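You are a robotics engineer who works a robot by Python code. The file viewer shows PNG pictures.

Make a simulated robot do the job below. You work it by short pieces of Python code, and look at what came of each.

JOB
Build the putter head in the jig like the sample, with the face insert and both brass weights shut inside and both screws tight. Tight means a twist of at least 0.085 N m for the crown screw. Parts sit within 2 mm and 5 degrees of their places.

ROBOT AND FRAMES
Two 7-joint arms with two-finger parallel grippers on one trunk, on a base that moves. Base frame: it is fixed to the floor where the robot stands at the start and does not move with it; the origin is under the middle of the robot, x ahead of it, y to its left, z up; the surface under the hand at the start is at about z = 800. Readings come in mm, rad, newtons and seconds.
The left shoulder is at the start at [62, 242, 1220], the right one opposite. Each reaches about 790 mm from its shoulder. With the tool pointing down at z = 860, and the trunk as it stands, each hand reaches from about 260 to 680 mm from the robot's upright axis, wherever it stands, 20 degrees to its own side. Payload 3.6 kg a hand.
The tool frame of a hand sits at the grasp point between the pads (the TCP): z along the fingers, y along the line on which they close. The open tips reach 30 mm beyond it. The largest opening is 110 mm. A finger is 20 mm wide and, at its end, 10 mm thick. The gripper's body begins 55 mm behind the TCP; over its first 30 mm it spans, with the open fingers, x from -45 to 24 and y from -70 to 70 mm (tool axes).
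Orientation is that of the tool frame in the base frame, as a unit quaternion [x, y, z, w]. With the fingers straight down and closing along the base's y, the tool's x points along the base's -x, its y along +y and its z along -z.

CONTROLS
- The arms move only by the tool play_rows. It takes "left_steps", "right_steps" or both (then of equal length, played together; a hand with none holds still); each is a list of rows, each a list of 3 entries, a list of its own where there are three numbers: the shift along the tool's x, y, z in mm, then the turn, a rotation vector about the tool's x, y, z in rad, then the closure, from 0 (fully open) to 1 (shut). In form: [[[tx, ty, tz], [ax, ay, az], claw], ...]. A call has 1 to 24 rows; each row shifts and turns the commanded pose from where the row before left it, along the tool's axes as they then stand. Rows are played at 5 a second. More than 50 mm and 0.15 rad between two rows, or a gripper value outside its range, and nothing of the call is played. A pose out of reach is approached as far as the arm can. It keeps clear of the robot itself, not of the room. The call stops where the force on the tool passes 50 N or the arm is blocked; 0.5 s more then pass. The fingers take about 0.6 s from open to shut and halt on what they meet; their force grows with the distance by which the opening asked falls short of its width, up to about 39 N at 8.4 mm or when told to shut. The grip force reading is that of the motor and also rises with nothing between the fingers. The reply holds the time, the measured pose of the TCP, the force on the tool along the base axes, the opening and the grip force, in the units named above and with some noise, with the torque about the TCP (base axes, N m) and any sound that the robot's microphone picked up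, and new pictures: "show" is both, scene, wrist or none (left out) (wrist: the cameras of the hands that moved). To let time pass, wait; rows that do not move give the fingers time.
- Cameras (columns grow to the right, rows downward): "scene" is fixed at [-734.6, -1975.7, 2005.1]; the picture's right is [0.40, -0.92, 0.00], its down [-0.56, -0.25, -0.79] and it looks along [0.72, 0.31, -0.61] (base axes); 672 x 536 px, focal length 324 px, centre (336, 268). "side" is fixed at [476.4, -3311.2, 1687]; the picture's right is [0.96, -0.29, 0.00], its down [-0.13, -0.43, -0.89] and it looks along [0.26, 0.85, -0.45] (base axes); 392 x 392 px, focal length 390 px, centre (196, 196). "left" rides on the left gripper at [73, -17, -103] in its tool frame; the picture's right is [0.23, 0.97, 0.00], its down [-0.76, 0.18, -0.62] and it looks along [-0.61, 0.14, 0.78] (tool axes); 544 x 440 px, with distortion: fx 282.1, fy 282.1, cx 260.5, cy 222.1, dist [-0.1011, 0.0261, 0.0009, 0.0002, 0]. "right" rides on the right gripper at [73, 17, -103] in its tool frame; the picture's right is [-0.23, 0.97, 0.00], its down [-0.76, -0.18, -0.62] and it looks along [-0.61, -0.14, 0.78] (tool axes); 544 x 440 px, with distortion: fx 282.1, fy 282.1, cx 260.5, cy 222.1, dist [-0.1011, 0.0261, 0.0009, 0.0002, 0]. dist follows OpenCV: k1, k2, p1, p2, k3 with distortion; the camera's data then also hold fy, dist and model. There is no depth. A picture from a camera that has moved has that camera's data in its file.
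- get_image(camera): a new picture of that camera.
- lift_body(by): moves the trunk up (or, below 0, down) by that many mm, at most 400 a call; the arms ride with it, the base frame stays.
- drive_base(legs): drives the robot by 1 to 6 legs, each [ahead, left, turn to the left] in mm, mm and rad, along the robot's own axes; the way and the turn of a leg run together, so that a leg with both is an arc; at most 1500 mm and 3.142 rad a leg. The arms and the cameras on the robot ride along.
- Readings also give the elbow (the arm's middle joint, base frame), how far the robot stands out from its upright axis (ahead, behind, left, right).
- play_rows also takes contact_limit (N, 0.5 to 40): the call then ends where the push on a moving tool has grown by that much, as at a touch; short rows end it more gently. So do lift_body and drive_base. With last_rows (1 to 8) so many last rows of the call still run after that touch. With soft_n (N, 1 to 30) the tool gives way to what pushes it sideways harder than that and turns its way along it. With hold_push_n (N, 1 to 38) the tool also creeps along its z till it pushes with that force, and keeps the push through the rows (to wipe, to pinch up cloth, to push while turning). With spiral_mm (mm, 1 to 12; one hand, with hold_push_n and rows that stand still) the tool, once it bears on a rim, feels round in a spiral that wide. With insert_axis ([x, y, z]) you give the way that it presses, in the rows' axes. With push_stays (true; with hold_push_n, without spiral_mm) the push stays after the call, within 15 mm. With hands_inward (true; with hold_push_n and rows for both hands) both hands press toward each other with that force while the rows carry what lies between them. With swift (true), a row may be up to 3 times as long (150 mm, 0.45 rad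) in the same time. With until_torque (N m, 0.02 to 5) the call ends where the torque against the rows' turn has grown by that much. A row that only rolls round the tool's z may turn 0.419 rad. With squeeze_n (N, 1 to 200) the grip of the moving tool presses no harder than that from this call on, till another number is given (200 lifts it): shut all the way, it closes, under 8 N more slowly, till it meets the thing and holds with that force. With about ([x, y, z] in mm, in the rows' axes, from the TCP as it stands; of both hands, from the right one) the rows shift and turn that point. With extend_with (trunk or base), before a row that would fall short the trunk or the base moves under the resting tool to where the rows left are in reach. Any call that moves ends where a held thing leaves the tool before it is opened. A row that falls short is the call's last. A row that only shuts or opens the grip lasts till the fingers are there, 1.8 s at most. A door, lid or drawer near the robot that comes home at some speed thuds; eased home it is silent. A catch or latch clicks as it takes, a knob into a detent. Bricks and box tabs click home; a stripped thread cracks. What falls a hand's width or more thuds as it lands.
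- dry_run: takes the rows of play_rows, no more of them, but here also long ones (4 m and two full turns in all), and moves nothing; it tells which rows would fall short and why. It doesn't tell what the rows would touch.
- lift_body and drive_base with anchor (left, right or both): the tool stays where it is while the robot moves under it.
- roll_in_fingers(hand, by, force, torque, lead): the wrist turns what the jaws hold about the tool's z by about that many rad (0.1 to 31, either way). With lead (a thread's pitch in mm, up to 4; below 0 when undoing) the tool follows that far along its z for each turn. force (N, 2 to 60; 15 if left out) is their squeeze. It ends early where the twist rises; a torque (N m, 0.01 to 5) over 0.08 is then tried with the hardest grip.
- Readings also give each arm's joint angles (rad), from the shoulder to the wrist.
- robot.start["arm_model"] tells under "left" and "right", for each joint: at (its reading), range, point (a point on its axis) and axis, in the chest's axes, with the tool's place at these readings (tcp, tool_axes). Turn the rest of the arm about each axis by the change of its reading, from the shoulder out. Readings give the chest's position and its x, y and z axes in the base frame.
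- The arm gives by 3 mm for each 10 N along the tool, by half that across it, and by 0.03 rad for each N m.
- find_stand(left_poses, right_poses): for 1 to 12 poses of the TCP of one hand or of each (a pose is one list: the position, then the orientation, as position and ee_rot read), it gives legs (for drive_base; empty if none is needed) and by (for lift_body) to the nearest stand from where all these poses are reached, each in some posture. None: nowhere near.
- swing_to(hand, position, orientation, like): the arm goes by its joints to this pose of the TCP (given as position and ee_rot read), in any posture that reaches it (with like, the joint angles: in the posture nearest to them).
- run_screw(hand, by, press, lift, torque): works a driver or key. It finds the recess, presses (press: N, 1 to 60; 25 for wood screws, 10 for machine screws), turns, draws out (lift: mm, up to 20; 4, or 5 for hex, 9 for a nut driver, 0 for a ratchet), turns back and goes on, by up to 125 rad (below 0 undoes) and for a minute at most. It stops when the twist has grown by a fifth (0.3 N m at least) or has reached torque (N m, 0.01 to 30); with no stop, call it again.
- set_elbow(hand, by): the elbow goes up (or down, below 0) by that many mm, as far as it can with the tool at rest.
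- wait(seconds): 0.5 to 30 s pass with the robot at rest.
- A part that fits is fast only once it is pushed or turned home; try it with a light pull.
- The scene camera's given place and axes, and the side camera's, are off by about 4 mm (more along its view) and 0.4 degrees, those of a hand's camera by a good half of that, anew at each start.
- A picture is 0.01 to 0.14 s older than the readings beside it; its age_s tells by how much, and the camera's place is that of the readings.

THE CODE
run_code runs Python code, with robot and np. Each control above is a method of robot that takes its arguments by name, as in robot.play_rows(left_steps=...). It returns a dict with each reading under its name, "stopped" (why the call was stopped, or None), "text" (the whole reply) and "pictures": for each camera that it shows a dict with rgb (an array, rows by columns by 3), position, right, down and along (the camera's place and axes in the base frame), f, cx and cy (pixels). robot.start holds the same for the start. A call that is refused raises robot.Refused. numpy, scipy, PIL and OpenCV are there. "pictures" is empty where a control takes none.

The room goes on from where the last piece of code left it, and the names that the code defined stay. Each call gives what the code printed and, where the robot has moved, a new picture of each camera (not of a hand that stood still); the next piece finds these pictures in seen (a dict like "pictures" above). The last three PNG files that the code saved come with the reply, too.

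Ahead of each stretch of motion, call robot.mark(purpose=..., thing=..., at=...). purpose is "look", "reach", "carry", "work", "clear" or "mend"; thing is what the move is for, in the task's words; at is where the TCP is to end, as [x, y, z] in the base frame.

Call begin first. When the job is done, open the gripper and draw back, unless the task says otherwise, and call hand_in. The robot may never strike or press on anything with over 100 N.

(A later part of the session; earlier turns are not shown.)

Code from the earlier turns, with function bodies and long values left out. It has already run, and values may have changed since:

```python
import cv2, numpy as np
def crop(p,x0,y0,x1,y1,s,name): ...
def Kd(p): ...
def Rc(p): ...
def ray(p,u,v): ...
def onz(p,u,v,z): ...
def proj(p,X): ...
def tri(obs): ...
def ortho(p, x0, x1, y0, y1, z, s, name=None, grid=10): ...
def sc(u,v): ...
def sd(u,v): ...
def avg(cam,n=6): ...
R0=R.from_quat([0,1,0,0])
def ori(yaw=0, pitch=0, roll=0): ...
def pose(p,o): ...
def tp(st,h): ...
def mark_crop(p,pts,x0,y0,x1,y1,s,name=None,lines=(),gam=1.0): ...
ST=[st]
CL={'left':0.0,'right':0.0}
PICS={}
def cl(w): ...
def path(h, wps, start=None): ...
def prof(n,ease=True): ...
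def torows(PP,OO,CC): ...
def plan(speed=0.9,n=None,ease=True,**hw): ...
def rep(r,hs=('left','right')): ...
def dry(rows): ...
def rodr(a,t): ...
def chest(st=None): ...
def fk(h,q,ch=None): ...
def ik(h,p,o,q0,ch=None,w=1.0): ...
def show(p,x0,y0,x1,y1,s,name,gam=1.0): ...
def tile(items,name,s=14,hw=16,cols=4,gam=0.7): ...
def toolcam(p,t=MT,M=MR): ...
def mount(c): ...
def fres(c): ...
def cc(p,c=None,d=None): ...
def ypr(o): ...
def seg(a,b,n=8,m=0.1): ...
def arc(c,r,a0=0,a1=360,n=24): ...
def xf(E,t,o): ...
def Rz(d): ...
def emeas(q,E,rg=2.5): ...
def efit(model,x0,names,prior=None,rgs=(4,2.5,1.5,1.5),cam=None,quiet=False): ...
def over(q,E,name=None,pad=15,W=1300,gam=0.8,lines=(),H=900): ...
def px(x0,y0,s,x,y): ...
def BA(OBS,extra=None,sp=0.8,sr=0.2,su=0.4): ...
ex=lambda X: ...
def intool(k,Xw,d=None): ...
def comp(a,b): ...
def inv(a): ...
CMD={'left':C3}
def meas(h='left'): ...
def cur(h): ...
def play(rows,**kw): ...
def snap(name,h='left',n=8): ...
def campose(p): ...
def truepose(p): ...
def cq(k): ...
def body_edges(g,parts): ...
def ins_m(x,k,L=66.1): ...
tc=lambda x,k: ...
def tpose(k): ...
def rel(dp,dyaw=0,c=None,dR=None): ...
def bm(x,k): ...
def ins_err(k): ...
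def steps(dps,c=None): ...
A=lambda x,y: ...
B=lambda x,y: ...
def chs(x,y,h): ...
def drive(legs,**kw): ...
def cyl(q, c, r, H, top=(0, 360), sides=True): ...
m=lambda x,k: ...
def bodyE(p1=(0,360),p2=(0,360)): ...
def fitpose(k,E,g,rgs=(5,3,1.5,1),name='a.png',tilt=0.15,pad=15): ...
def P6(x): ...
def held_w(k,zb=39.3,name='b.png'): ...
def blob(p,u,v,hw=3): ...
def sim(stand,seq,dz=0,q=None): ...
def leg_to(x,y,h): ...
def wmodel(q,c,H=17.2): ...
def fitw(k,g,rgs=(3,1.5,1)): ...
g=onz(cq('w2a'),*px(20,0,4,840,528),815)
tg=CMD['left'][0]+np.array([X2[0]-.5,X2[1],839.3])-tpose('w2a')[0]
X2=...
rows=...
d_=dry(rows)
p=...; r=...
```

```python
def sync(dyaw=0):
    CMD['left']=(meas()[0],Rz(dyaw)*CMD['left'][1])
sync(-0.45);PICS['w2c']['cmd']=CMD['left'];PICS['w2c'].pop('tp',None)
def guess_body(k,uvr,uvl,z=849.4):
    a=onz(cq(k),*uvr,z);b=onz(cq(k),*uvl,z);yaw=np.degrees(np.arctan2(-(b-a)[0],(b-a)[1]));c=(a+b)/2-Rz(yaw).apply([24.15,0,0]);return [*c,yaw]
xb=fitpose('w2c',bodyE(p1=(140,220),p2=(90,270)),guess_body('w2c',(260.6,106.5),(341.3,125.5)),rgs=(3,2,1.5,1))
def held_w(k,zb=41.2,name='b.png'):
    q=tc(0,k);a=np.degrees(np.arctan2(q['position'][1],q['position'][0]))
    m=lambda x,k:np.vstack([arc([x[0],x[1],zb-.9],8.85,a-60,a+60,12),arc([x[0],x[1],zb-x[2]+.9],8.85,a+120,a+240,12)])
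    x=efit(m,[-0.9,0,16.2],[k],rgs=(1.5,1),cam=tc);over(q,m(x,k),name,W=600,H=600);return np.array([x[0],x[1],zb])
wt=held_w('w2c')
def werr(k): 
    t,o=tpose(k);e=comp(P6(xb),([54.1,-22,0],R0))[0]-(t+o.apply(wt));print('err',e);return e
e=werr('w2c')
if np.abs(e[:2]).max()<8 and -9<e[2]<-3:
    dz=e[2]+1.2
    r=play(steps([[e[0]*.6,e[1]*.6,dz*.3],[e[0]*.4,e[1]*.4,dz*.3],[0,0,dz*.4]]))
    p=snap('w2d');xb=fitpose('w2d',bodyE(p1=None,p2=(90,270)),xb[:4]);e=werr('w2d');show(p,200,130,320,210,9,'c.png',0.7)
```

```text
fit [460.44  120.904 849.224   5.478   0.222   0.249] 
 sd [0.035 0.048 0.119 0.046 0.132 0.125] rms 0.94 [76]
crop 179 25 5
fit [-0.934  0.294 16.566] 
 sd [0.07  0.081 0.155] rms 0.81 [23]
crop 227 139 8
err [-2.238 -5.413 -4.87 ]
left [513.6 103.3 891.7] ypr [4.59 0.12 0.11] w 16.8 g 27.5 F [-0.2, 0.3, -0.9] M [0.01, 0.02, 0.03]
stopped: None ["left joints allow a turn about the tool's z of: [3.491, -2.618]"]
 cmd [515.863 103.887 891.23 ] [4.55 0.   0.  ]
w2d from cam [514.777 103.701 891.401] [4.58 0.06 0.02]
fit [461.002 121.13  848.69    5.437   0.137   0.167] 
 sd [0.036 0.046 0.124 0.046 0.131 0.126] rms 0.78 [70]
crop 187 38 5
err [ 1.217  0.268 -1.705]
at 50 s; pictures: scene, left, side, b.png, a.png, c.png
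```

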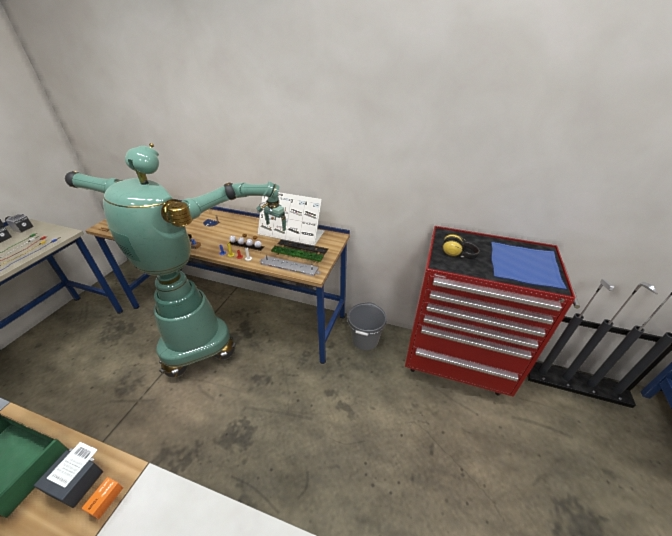

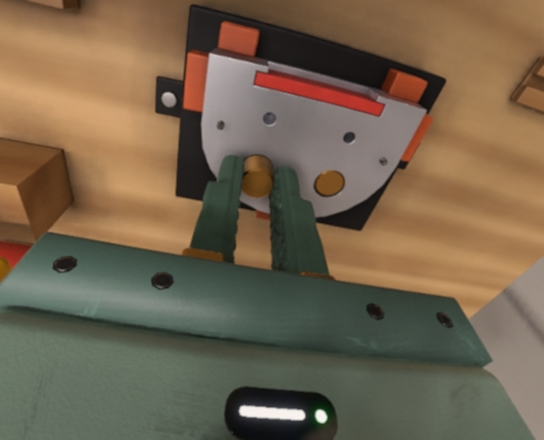

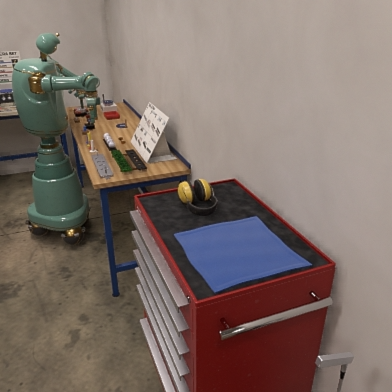

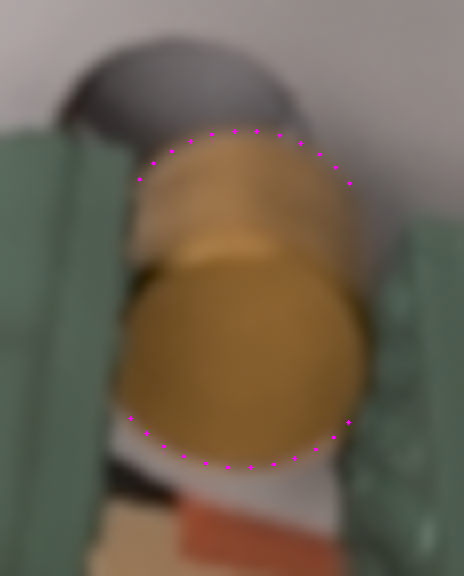

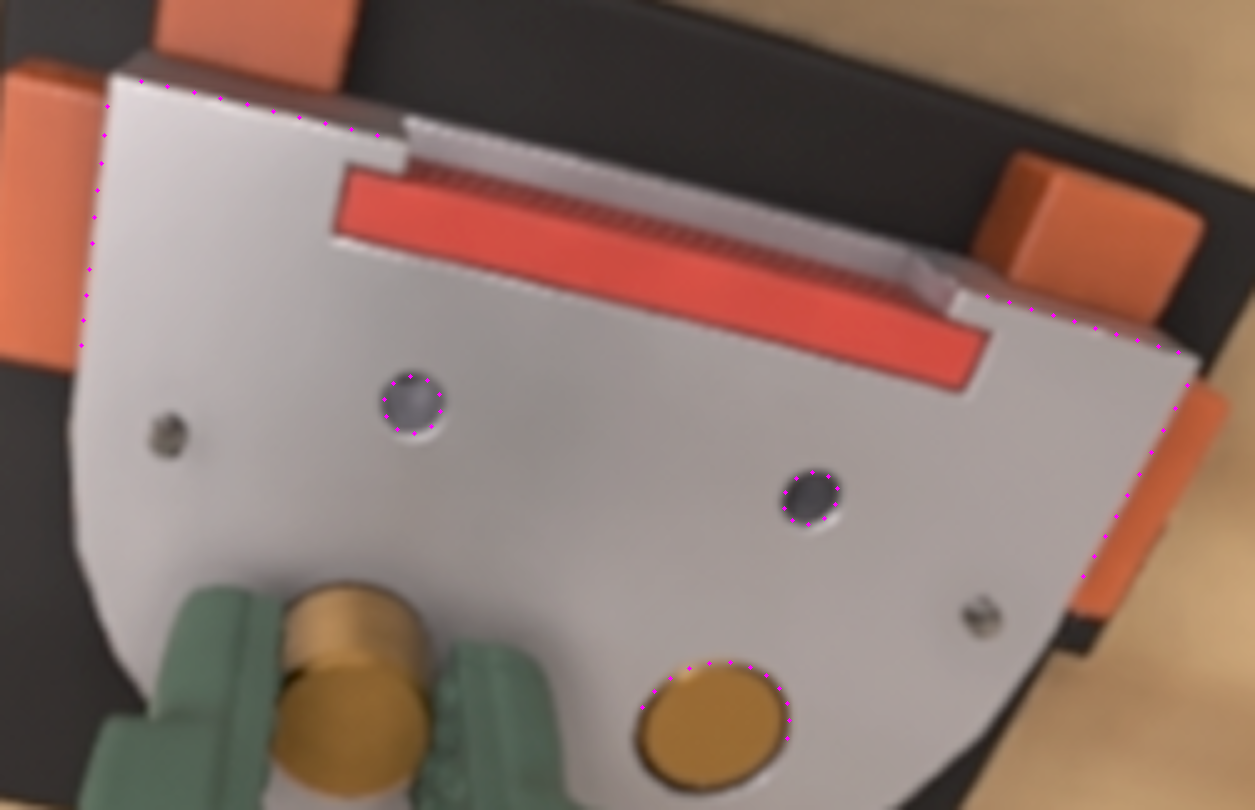

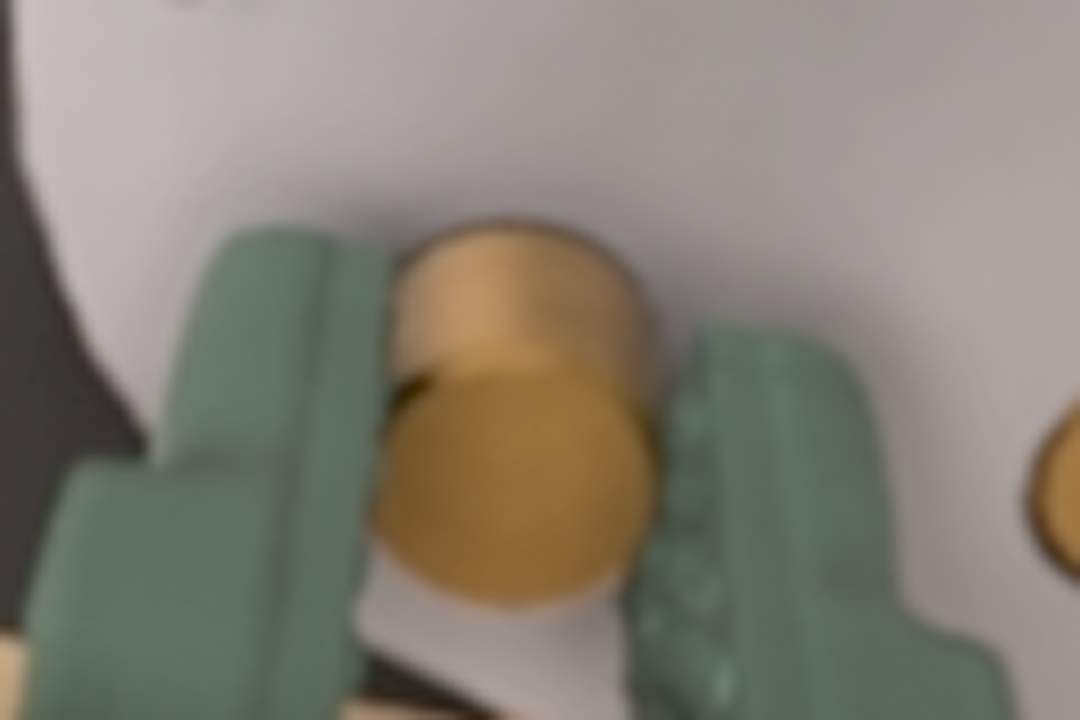

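```python
r=play(steps([[1.0,.2,-.6],[0,0,-.5]]))
p=snap('w2e');xb=fitpose('w2e',bodyE(p1=None,p2=(90,270)),xb[:4],name=None);e=werr('w2e');show(p,200,130,320,210,6,'a.png',0.7)
if np.abs(e[:2]).max()<0.7:
    r=play(steps([[e[0]*.7,e[1]*.7,-.4],[0,0,-1],[0,0,-1.2],[0,0,-1.5],[0,0,-1.7],[0,0,-1.7]]),contact_limit=5)
    p=snap('w2f');xb=fitpose('w2f',bodyE(p1=None,p2=(90,270)),xb[:4],name=None);e=werr('w2f');show(p,200,130,320,210,6,'b.png',0.7)
```

```text
left [513.8 102.4 889.2] ypr [4.59 0.12 0.11] w 16.8 g 27.3 F [-0.4, 0.3, -0.4] M [0.0, 0.0, -0.01]
stopped: None ["left joints allow a turn about the tool's z of: [3.491, -2.618]"]
 cmd [516.863 104.087 890.13 ] [4.55 0.   0.  ]
w2e from cam [515.592 103.511 890.064] [4.59 0.06 0.03]
fit [460.967 121.309 849.177   5.446   0.155   0.124] 
 sd [0.036 0.047 0.125 0.045 0.131 0.126] rms 0.83 [70]
err [0.371 0.64  0.119]
left [514.  103.2 882.5] ypr [4.59 0.12 0.11] w 16.8 g 27.1 F [0.4, -0.2, -0.5] M [-0.02, -0.01, 0.0]
stopped: None ["left joints allow a turn about the tool's z of: [3.491, -2.618]"]
 cmd [517.122 104.535 882.63 ] [4.55 0.   0.  ]
w2f from cam [515.813 104.04  882.664] [4.58 0.04 0.05]
fit [460.393 121.54  849.209   5.458   0.16    0.203] 
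 sd [0.034 0.045 0.117 0.044 0.128 0.123] rms 0.76 [69]
err [-0.405  0.34   7.515]
at 52 s; pictures: scene, left, side, a.png, b.png
```

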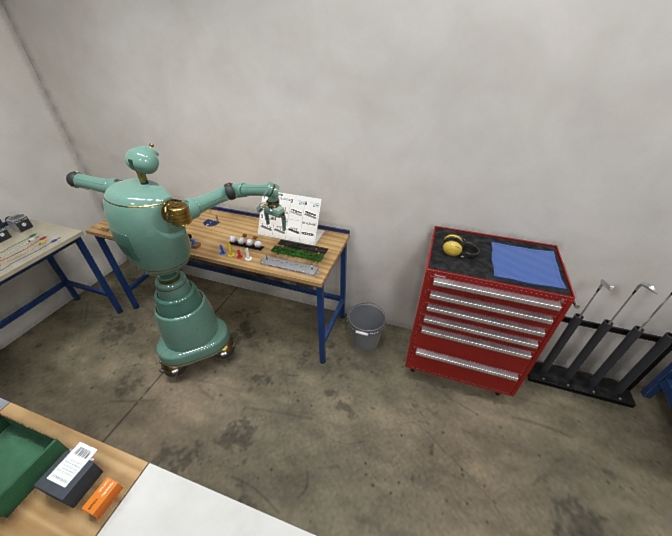

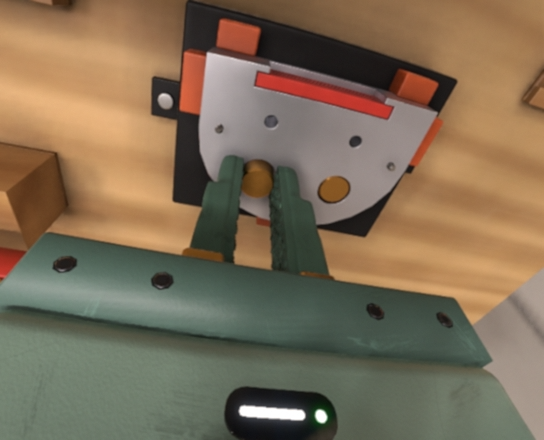

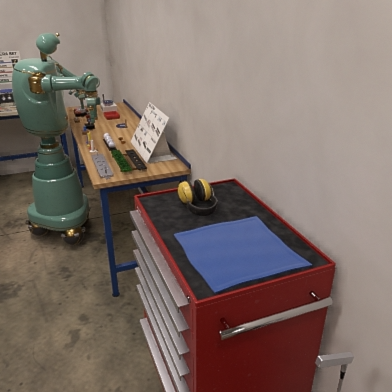

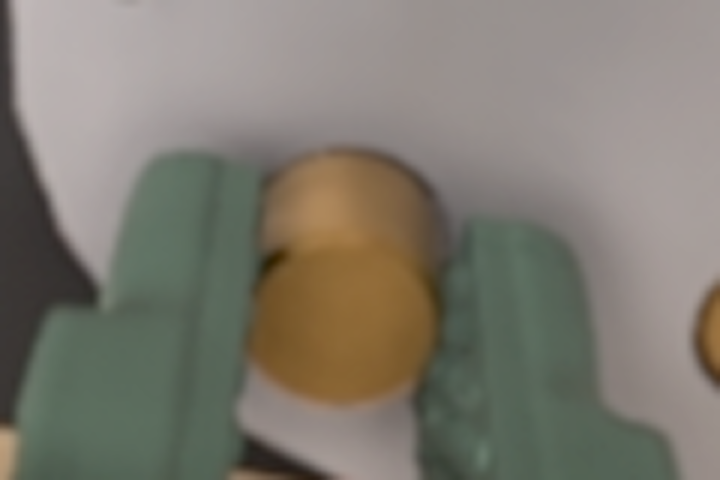

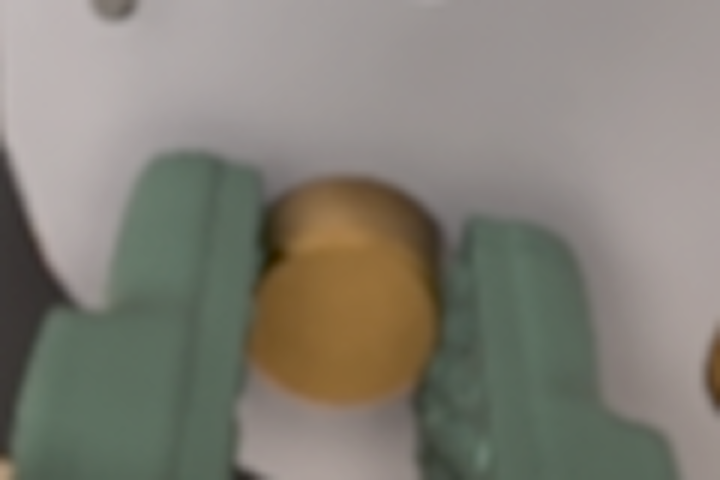

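```python
robot.mark(purpose='clear',thing='far brass weight',at=[517,104,915])
rows=steps([[0,0,0],[0,0,0.5]],c=cl(32));CL['left']=cl(32)
rows['left_steps']+=plan(left=[rel([0,0,32],c=cl(50))],speed=0.35)['left_steps']
r=play(rows)
p=snap('w2g');show(p,170,10,430,200,5,'a.png',0.9)
ortho(cq('w2a'),770,850,-400,-250,801.5,8,'b.png',10)
q=cq('w2a');foot=onz(q,*px(20,0,4,372,95),801.5);print(foot)
o,rr=ray(q,*px(20,0,4,246,110));s_=np.dot(foot[:2]-o[:2],rr[:2])/np.dot(rr[:2],rr[:2]);print('hosel top',o+s_*rr)
xb=fitpose('w2g',bodyE(p1=None,p2=None),xb[:4],name=None)
ortho(cq('w2g'),450,555,55,190,xb[2],8,'c.png',10)
```

```text
left [514.7 102.6 915.3] ypr [4.59 0.23 0.11] w 49.8 g 0.0 F [-0.2, -1.0, -0.1] M [0.0, 0.0, 0.01]
stopped: None ["left joints allow a turn about the tool's z of: [3.491, -2.618]"]
 cmd [517.122 104.535 915.13 ] [4.55 0.   0.  ]
w2g from cam [516.207 103.839 915.36 ] [4.6  0.06 0.03]
[ 814.396 -369.91   801.5  ]
hosel top [ 814.274 -369.941  858.109]
fit [460.809 121.5   849.078   5.394   0.043   0.13 ] 
 sd [0.038 0.05  0.15  0.049 0.146 0.135] rms 0.75 [60]
at 54 s; pictures: scene, left, side, a.png, b.png, c.png
```

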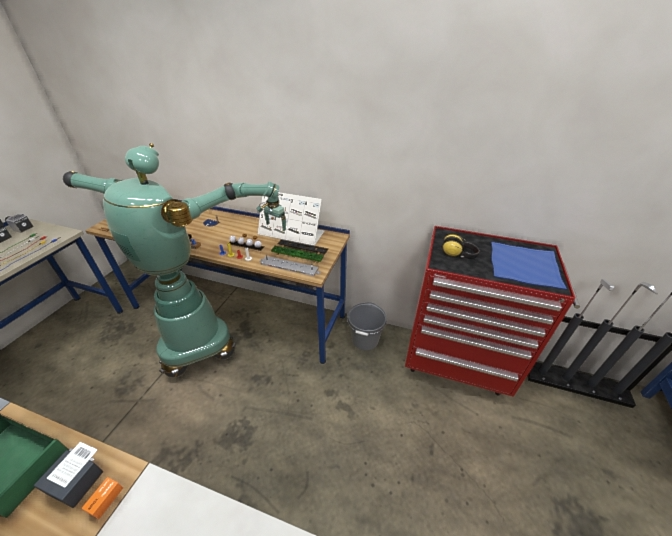

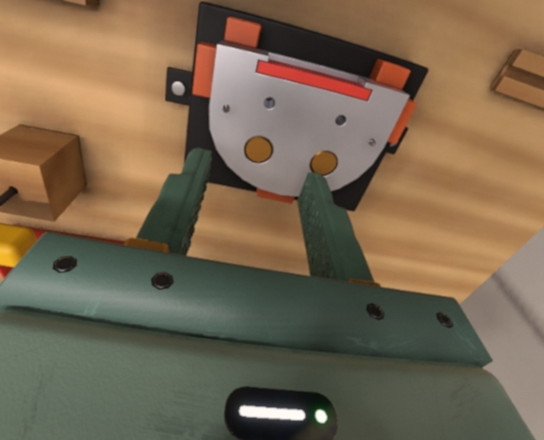

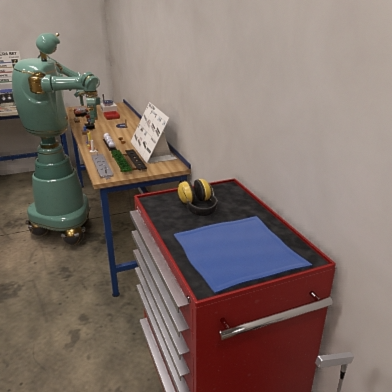

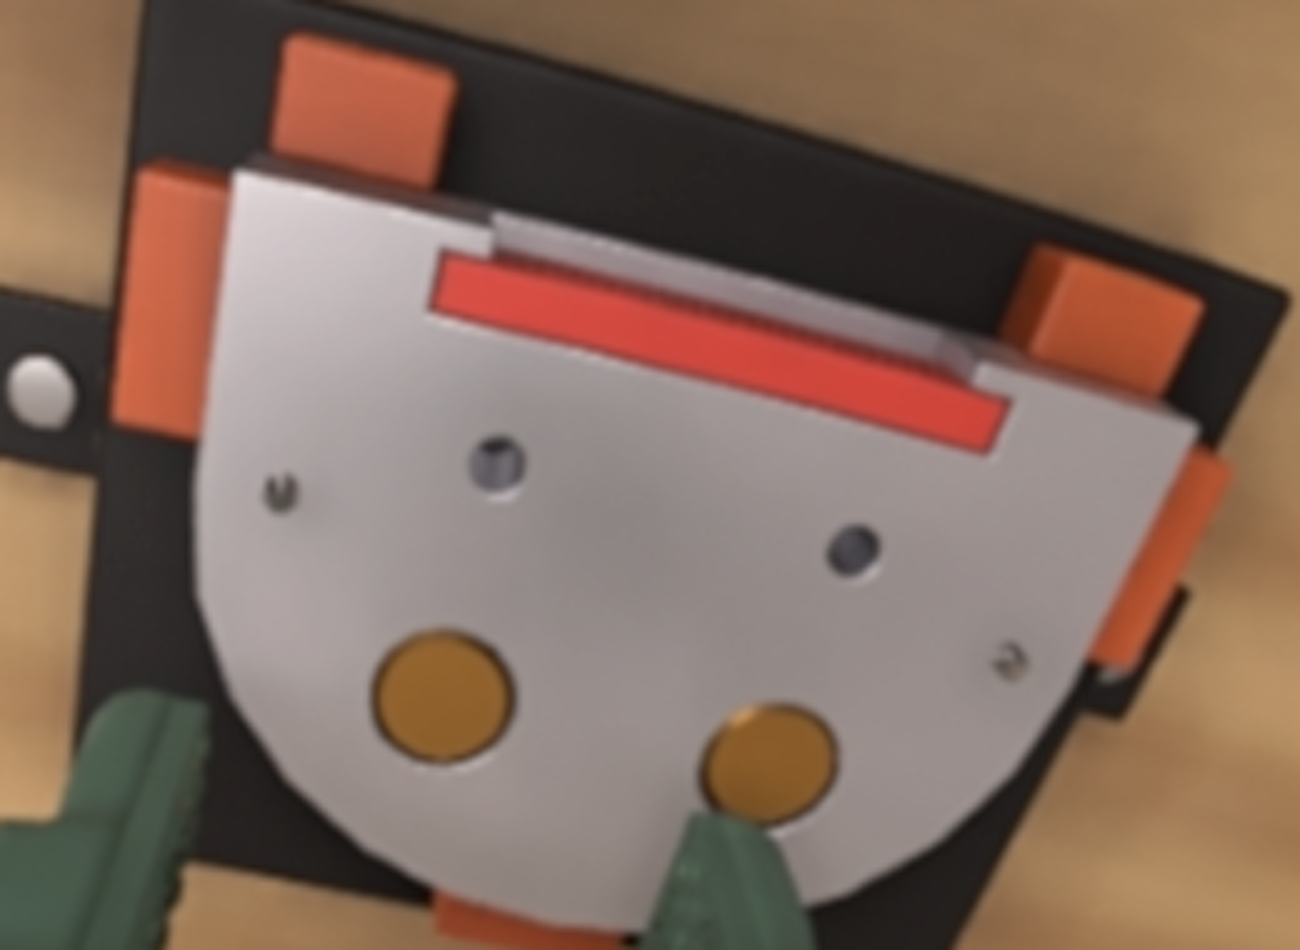

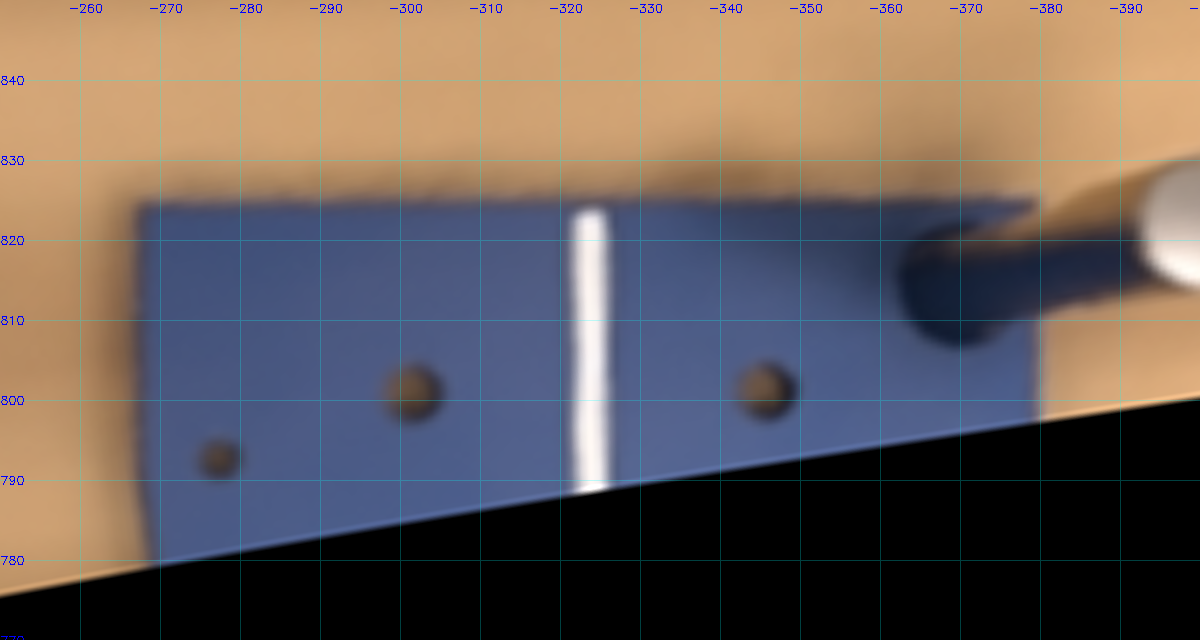

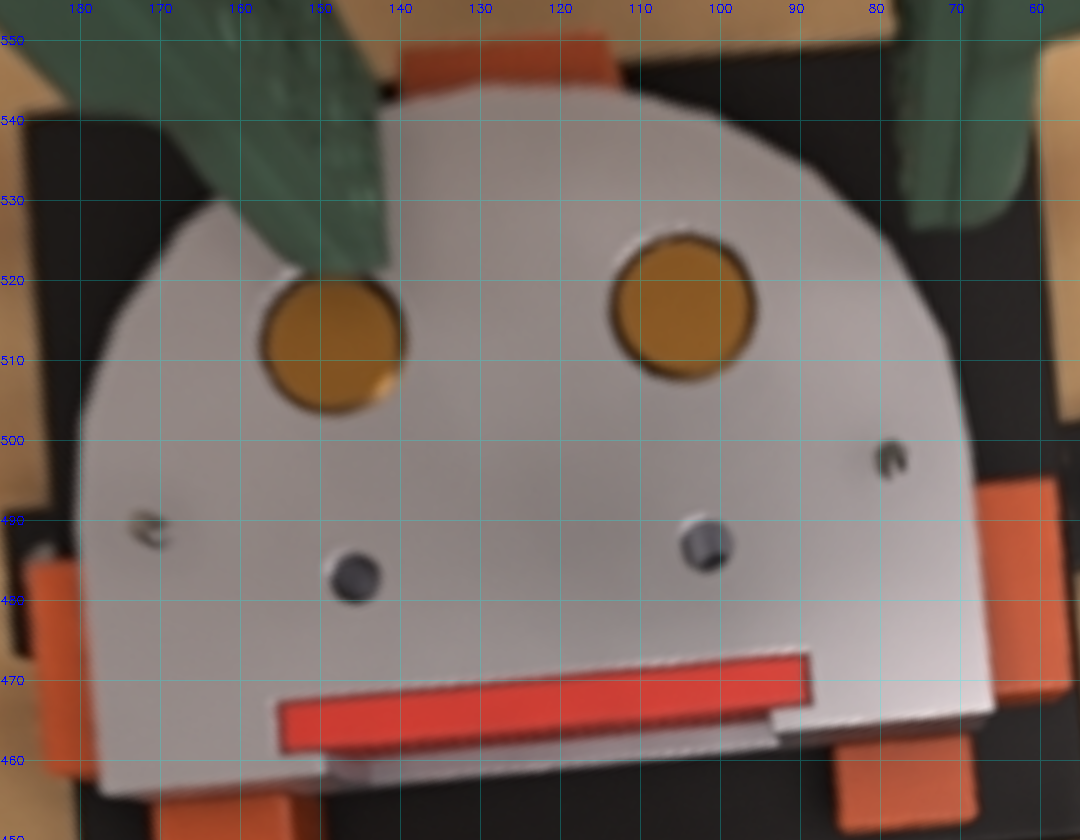

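```python
sync(0.05)
rows=plan(left=[([528,88,968],ori(4),cl(44)),([600,-25,1000],ori(3),cl(40)),([785,-325,965],ori(0.5),cl(36)),([814,-370,905],ori(0),cl(36))],speed=0.85)
d_=dry(rows)
if 'every row' in d_['text']:
    robot.mark(purpose='reach',thing='crown, by its hosel',at=[814,-370,852])
    r=play(rows);p=snap('cr1');show(p,180,0,500,220,4,'a.png',0.8)
```

```text
17 rows: every row is in reach
left [ 815.2 -367.6  906. ] ypr [ 0.23  0.11 -0.  ] w 35.8 g 0.1 F [0.3, -0.3, -0.3] M [0.0, -0.01, 0.03]
stopped: None ["left joints allow a turn about the tool's z of: [4.538, -1.396]"]
 cmd [ 814. -370.  905.] [-0. -0.  0.]
cr1 from cam [ 814.472 -369.213  905.255] [0.1  0.06 0.02]
at 58 s; pictures: scene, left, side, a.png
```

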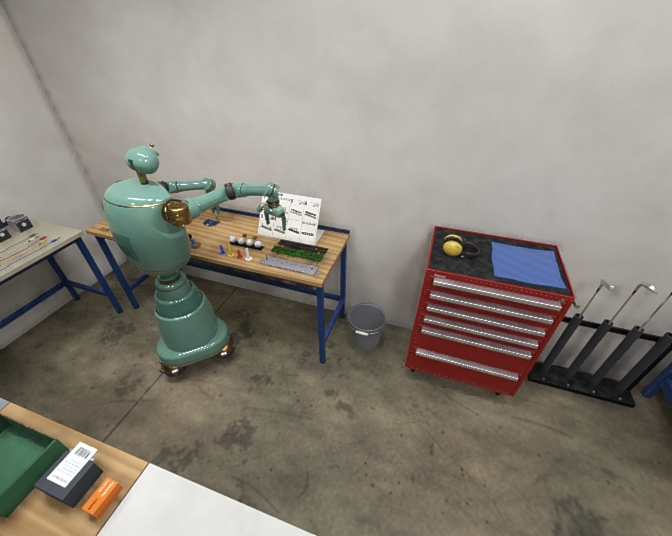

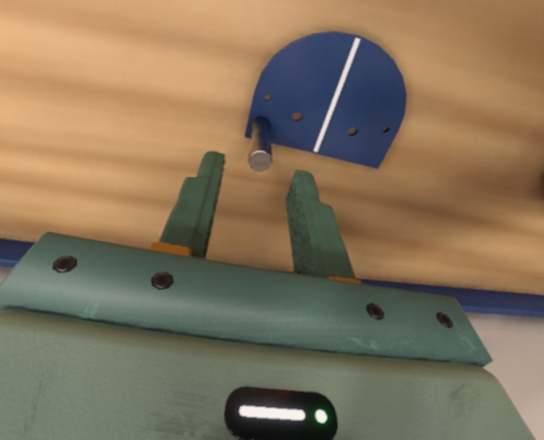

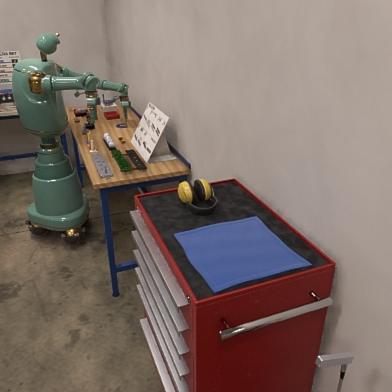

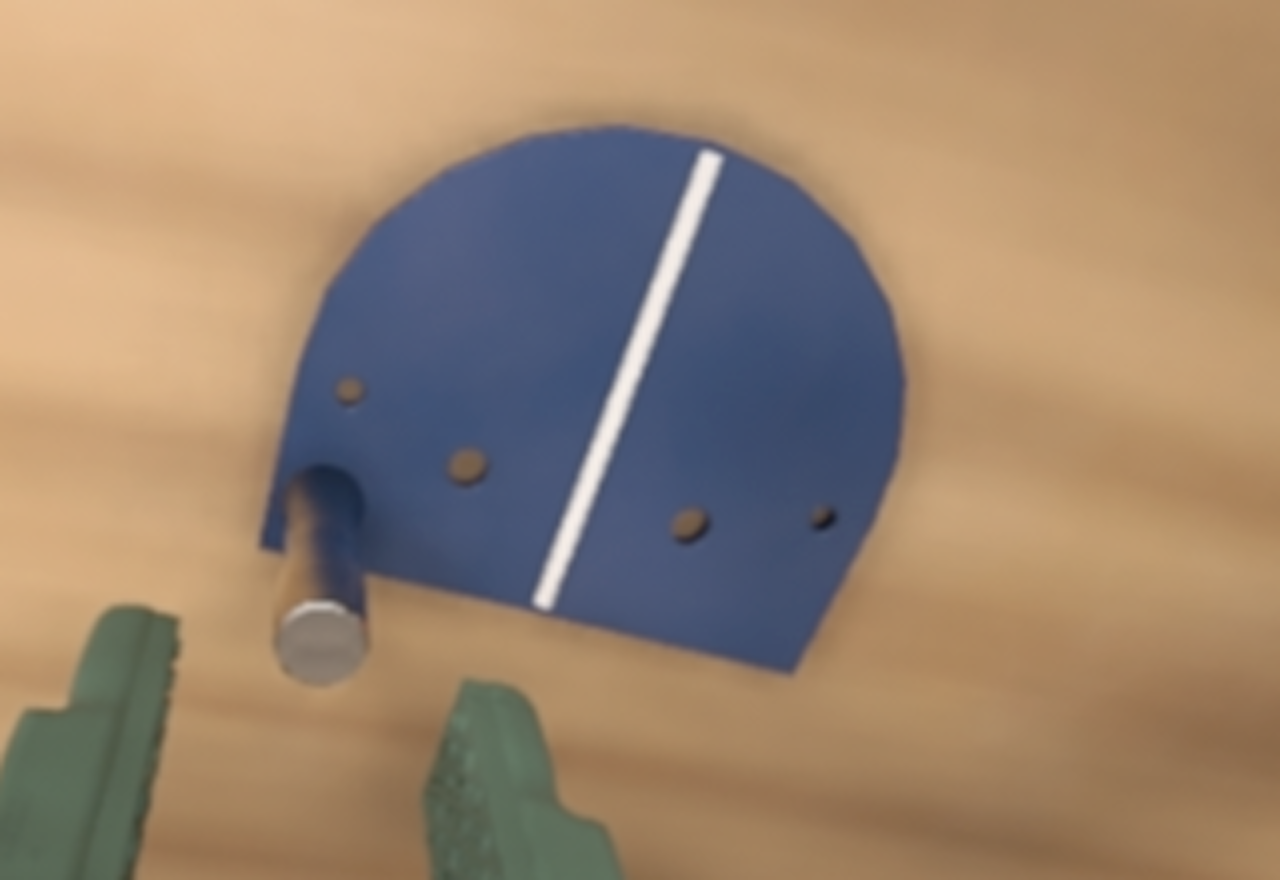

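```python
def crownE(g=(32,46,2.4,3.6,2.0),front=((-56,34),),holes=(1,-1),sides=(1,-1)):
    E=[seg([0,a,0],[0,b,0],max(3,int((b-a)/4)),.05) for a,b in front]
    for s in sides: E+=[seg([2,s*56,0],[28,s*56,0],8)]
    for s in (1,-1): E+=[seg([4,s*g[4],0],[80,s*g[4],0],14,.02)]
    for s in holes: E+=[arc([g[0],s*g[1],0],g[2],n=8),arc([24.1,s*22,0],g[3],n=12)]
    return np.vstack(E)
q=cq('cr1');g=guess_body('cr1',px(180,0,4,690,525),px(180,0,4,468,467),801.5);print(g)
m=lambda x,k:xf(np.vstack([crownE(x[6:11]),arc([x[11],x[12],0],x[13],-70,70,10),arc([x[11],x[12],x[14]],x[13],n=16)]),*P6(x))
xc=efit(m,g+[0,0,32,46,2.4,3.6,2,10.3,46,7,56],['cr1'],prior=lambda x:x[4:6]/.15,rgs=(3,2,1.5,1),cam=lambda x,k:cq(k))
over(q,m(xc,0),'a.png')
hos=comp(P6(xc),([xc[11],xc[12],0],R0))[0];print(hos,tpose('cr1')[0])
# measure the back outline in the crown's frame
E=xf(arc([28,0,0],56,-88,88,44),*P6(xc));uv,nr,ok=emeas(q,E,4)
pl=np.array([comp(inv(P6(xc)),(onz(q,*u,xc[2]),R0))[0] for u in uv]);print(np.hypot(pl[:,0]-28,pl[:,1]).round(1))
```

```text
[np.float64(823.6783015353492), np.float64(-321.53744690359673), np.float64(801.5), np.float64(179.9476732484451)]
fit [ 823.557 -321.672  802.099  179.796   -0.145   -0.101   32.165   46.544    1.798    3.37     1.834   11.795   46.335    6.791   59.022] 
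 sd [0.099 0.082 0.24  0.064 0.134 0.101 0.114 0.115 0.072 0.061 0.044 0.151 0.127 0.067 0.452] rms 0.76 [125]
crop 230 28 5
[ 811.597 -367.965  802.048] [ 814.472 -369.213  905.255]
[56.1 56.3 56.4 56.9 57.2 57.1 57.2 57.4 57.3 57.1 57.1 57.1 56.6 56.5 56.7 56.3 56.  56.  56.2 55.8 55.7 54.4 54.3 55.6 55.7 56.1 56.3 56.3 56.6 57.  57.
 57.2 57.6 57.6 57.6 57.9 58.  57.6 57.5 57.6 57.  56.7 56.5 56.3]
at 58 s; pictures: a.png
```

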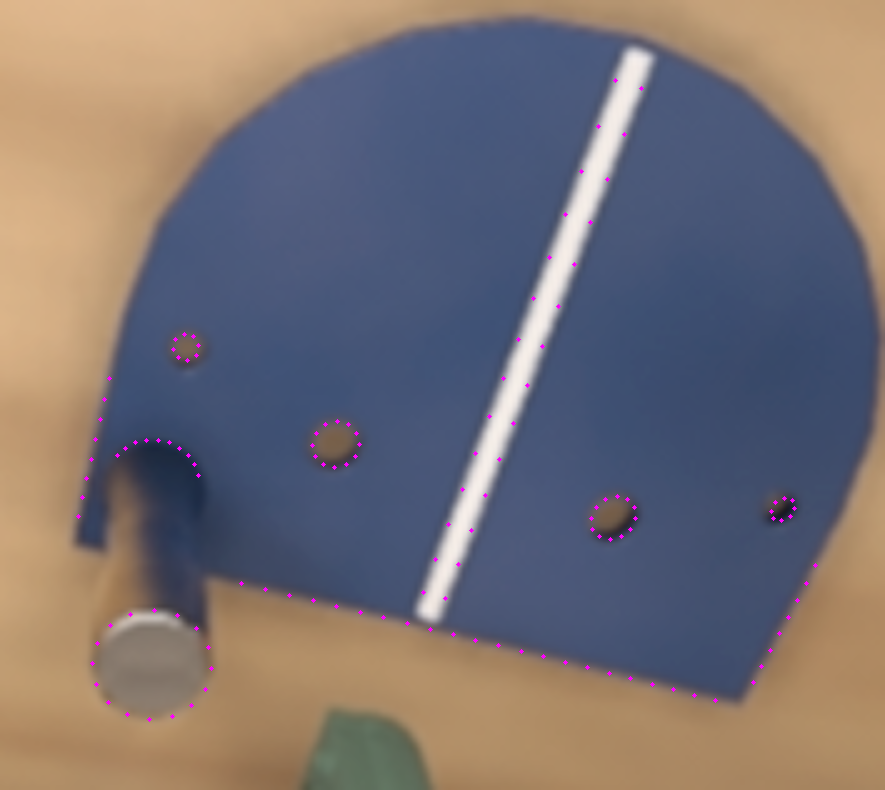

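```python
OUT=np.c_[pl[:,:2],0*pl[:,0],arc([28,0,0],56,-88,88,44)[:,3:]];OUT=OUT[np.abs(OUT[:,1])>9]
GC=(32,46.2,2.1,3.4,1.85)
dv=np.array([811.4,-367.9,853])-tpose('cr1')[0]
r=play(plan(left=[rel([dv[0],dv[1],-14],-.2,cl(30)),rel(dv,-.2,cl(26))],speed=0.35))
p=snap('cr2')
CE=np.vstack([crownE(GC,front=((-56,5),),sides=(-1,)),OUT[np.abs(OUT[:,1])>0]])
xc2=fitpose('cr2',CE,xc[:4]);t,o=tpose('cr2');print('hosel in tool',o.inv().apply(comp(P6(xc2),([11,46.2,0],R0))[0]-t))
```

```text
left [ 811.6 -367.7  852. ] ypr [-0.23 -0.12  0.23] w 26.4 g 0.1 F [-0.3, -0.2, -0.1] M [0.0, 0.03, -0.03]
stopped: None ["left joints allow a turn about the tool's z of: [4.363, -1.396]"]
 cmd [ 810.927 -368.687  852.745] [-0.2 -0.   0. ]
cr2 from cam [ 811.037 -368.326  852.816] [-0.24 -0.07  0.07]
fit [ 823.452 -321.609  802.874  179.956    0.131    0.187] 
 sd [0.037 0.055 0.118 0.055 0.103 0.091] rms 0.75 [125]
crop 232 30 4
hosel in tool [-1.437  0.47  49.816]
at 59 s; pictures: scene, left, side, a.png
```

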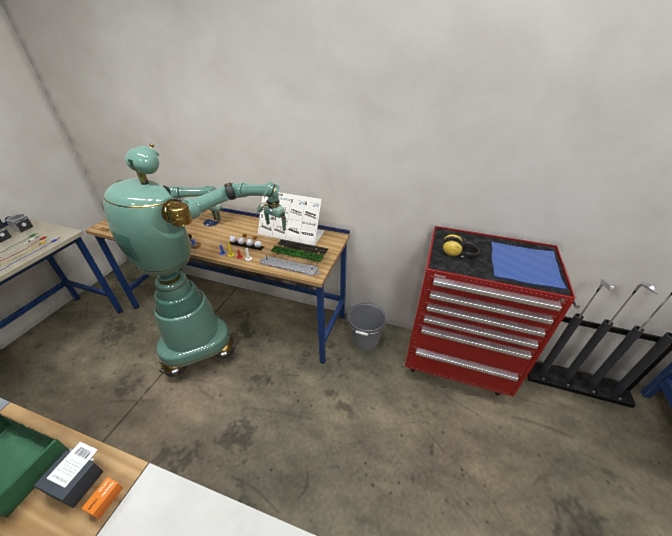

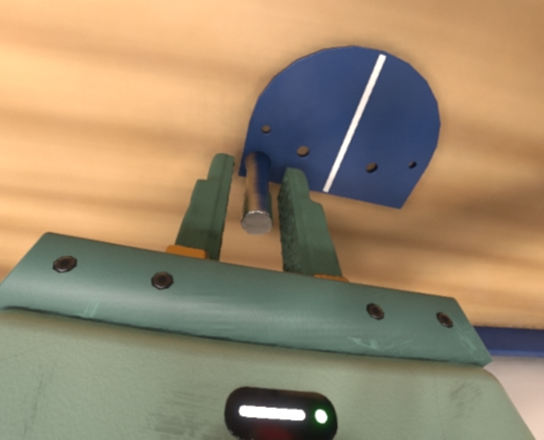

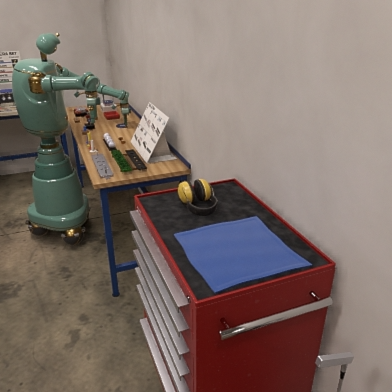

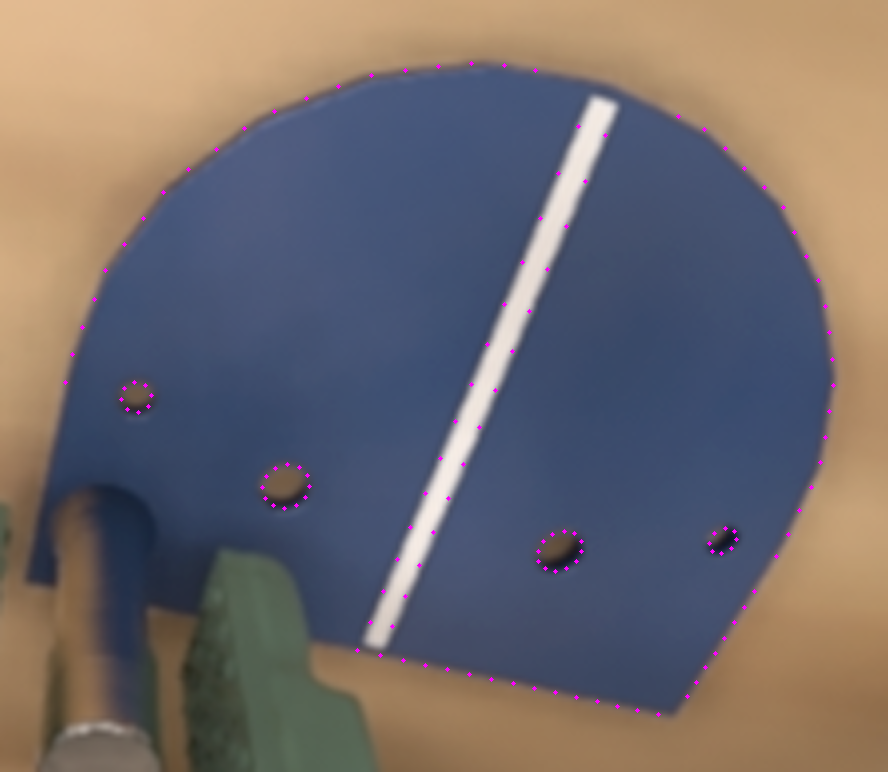

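```python
A=lambda x,y:px(0,30,5,x,y)
hole=tri([(cq('L0'),*A(318,765)),(cq('w2g'),14,191)]);print('key hole',hole)
for uv in (A(200,912),A(200,862),A(200,820)):
    o,rr=ray(cq('L0'),*uv);print([ (o+rr*(hole[0][0]+dx-o[0])/rr[0]).round(1).tolist() for dx in (-6,10)])
r=play(steps([[0,0,0]],c=1.0),squeeze_n=200)
rows=plan(left=[([811,-368,885],ori(-2),1),([795,-335,985],ori(-45),1),([760,-240,1022],ori(-110),1),([714,-132,1022],ori(-184.7),1)],speed=0.95)
d_=dry(rows)
```

```text
key hole (array([590.465, -52.645, 859.022]), [1.33, 1.33])
[[584.5, -42.6, 930.0], [600.5, -56.5, 913.3]]
[[584.5, -53.0, 912.7], [600.5, -67.5, 894.8]]
[[584.5, -62.3, 897.0], [600.5, -77.5, 878.1]]
left [ 810.9 -368.1  852.5] ypr [-0.23 -0.23  0.11] w 12.5 g 38.3 F [-0.07, 0.08, -0.4] M [-0.06, -0.01, 0.02]
stopped: None ["left joints allow a turn about the tool's z of: [4.363, -1.396]"]
 cmd [ 810.927 -368.687  852.745] [-0.2 -0.   0. ]
13 rows: every row is in reach
at 60 s; pictures: scene, left, side
```

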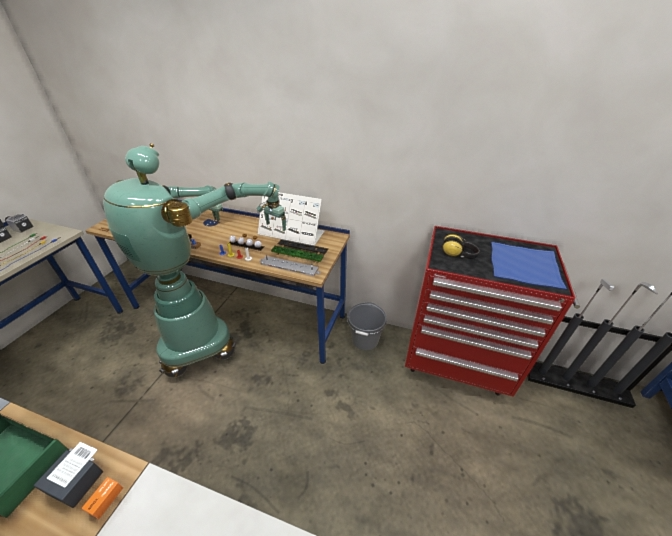

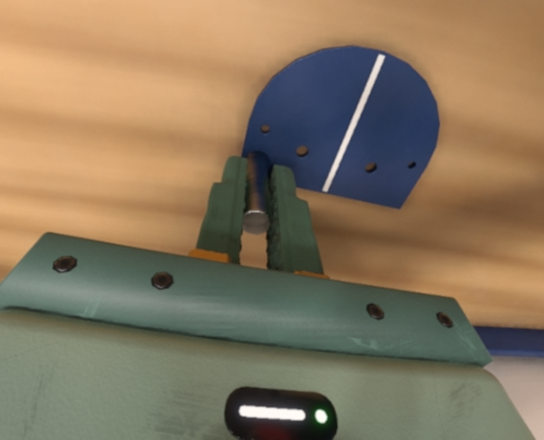

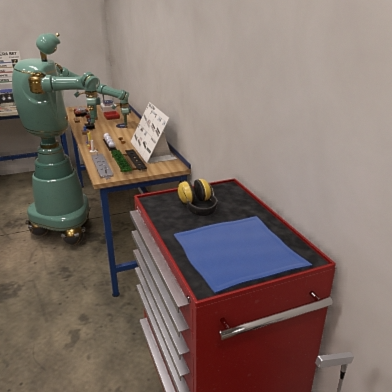

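```python
robot.mark(purpose='carry',thing='crown',at=[467,168,903])
rows=plan(left=[([811,-368,885],ori(-3),1),([795,-335,985],ori(-40),1),([760,-240,1018],ori(-92),1),([714,-132,1018],ori(-145),1)],speed=0.9)
print(len(rows['left_steps']))
r=play(rows)
if r['stopped'] is None and r['left_width']>10:
    r=drive(leg_to(60,-230,0))
    p=snap('cr3')
```

```text
21
left [ 714.4 -131.  1017. ] ypr [-144.83    0.07   -0.14] w 12.7 g 39.4 F [0.0, 0.2, -1.6] M [0.03, 0.06, -0.01]
stopped: None ["left joints allow a turn about the tool's z of: [2.443, -4.014]"]
 cmd [ 714.001 -132.    1018.   ] [-145.    0.   -0.]
left [ 470.6  166.9 1017.9] ypr [-134.97    0.15    0.06] w 12.7 g 39.0 F [0.0, 0.4, -0.9] M [0.01, 0.03, -0.02]
stopped: None []
base [  65.2   -229.8     -0.006] cmd [ 474.795  165.22  1018.   ] [-135.32    0.     -0.  ] chest [106.2, -228.1, 1220.4]
cr3 from cam [ 473.367  165.858 1018.16 ] [-135.16    0.05    0.  ]
at 67 s; pictures: scene, right, left, side
```

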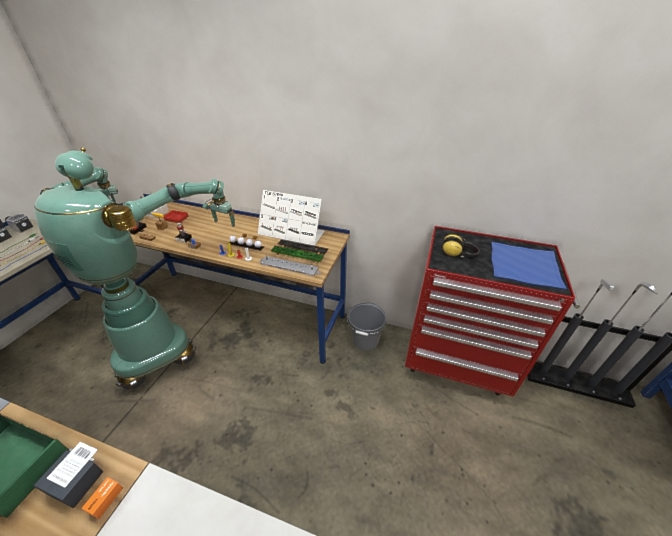

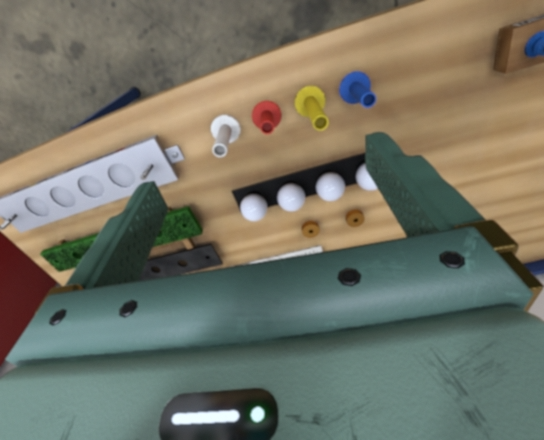

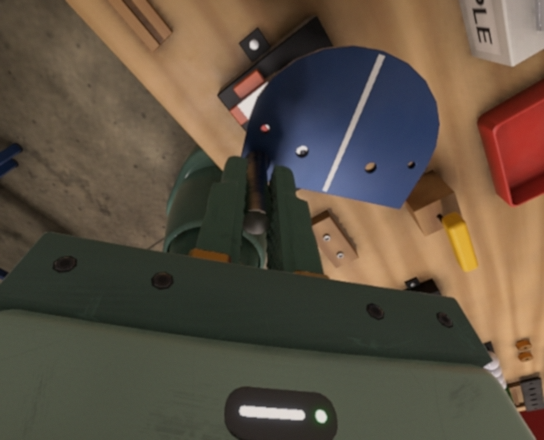

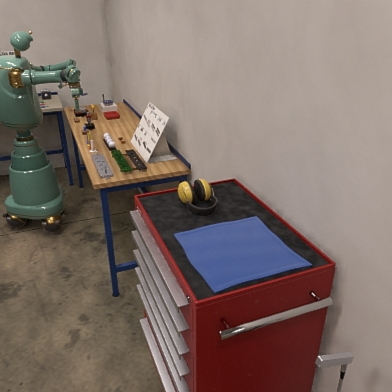

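```python
def rect(x0,x1,y0,y1,z,sides='abcd',n=5):
    d={'a':([x0,y0,z],[x0,y1,z]),'b':([x1,y0,z],[x1,y1,z]),'c':([x0,y0,z],[x1,y0,z]),'d':([x0,y1,z],[x1,y1,z])}
    return [seg(*d[s],n,.18) for s in sides]
def jigE(j,part='all'):
    zo,fx,fy0,fy1,sx0,sx1,sy,zb,bx0,bx1,by,tx,ty,tz,tr=j;E=[]
    for s in(1,-1):
        E+=rect(fx,-2,s*fy0,s*fy1,zo,'acd',4)+rect(sx0,sx1,s*58.5,s*sy,zo,'ab',3)+rect(sx0,sx1,s*58,s*sy,zo,'d',8)
        E+=[seg([bx0,s*by,zb],[-2,s*by,zb],3),seg([60,s*by,zb],[bx1,s*by,zb],8),seg([bx1,s*52,zb],[bx1,s*by,zb],4)]
    E+=[seg([bx0,-30,zb],[bx0,by,zb],14),arc([tx,-ty,tz],tr,n=10)]
    return np.vstack(E)
ks=['w1h','w1c','w2g','w2d']
BP={'w1h':fitpose('w1h',bodyE(p2=None),[459.5,120.5,849.3,5.5],name=None),'w1c':fitpose('w1c',bodyE(p2=None),[459.5,120.5,849.3,5.5],name=None),'w2g':xb,'w2d':fitpose('w2d',bodyE(p1=None,p2=(90,270)),xb[:4],name=None)}
m=lambda x,k:xf(xf(jigE(x[3:]),[x[0],x[1],0],Rz(x[2])),*P6(BP[k]))
j0=np.array([-.7,.5,-.8,-9,-11.8,35.5,54,3.5,33,67.5,-22,-15.4,97.4,71,40.5,84.3,-44,4.5])
xj=efit(m,j0,ks,prior=lambda x:np.r_[(x[0]+.7)/.01,(x[3:]-j0[3:])/2],rgs=(3,2,1.5,1),cam=lambda x,k:cq(k))
over(cq('w2g'),m(xj,'w2g'),'a.png')
print('bolt seen',onz(cq('cr3'),254.5,45,805.3),'expected',comp(P6(xb),(Rz(xj[2]).apply([xj[14],xj[15],xj[16]])+[xj[0],xj[1],0],R0))[0],tpose('cr3')[0])
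ct=comp(inv(tpose('cr2')),P6(xc2));g=comp(tpose('cr3'),ct)
CE=np.vstack([crownE(GC,front=((-56,10),),sides=(-1,)),OUT])
xc3=fitpose('cr3',CE,[*g[0],*g[1].as_euler('ZYX',degrees=True)],rgs=(2,1.5,1),tilt=.5,name='b.png');CT=comp(inv(tpose('cr3')),P6(xc3))
print(ct[0],CT[0],np.degrees((CT[1]*ct[1].inv()).as_rotvec()))
```

```text
fit [460.21  120.079 850.044   5.548   0.056   0.134] 
 sd [0.035 0.054 0.121 0.046 0.124 0.133] rms 0.91 [83]
fit [459.083 120.763 848.786   5.536   0.1     0.113] 
 sd [0.031 0.053 0.098 0.043 0.117 0.125] rms 0.93 [81]
fit [461.002 121.134 848.692   5.434   0.147   0.165] 
 sd [0.036 0.046 0.124 0.046 0.131 0.126] rms 0.78 [70]
fit [ -0.7     0.475  -0.599  -9.155 -11.991  36.107  54.027   4.573  32.517  68.006 -22.707 -15.399 100.78   71.929  40.663  84.325 -43.265   4.686] 
 sd [0.01  0.018 0.016 0.123 0.036 0.042 0.049 0.048 0.057 0.055 0.182 0.025 0.141 0.077 0.15  0.16  0.48  0.043] rms 0.66 [88, 87, 96, 103]
crop 156 0 3
bolt seen [493.655 205.45  805.3  ] expected [493.498 209.432 805.974] [ 473.367  165.858 1018.16 ]
fit [497.202 124.263 967.887  44.79    0.897  -0.176] 
 sd [0.04  0.063 0.149 0.062 0.151 0.122] rms 1.0 [125]
crop 232 30 4
[-12.276  46.708  49.986] [-12.391  46.298  50.284] [-0.434 -0.649  0.252]
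at 67 s; pictures: a.png, b.png
```

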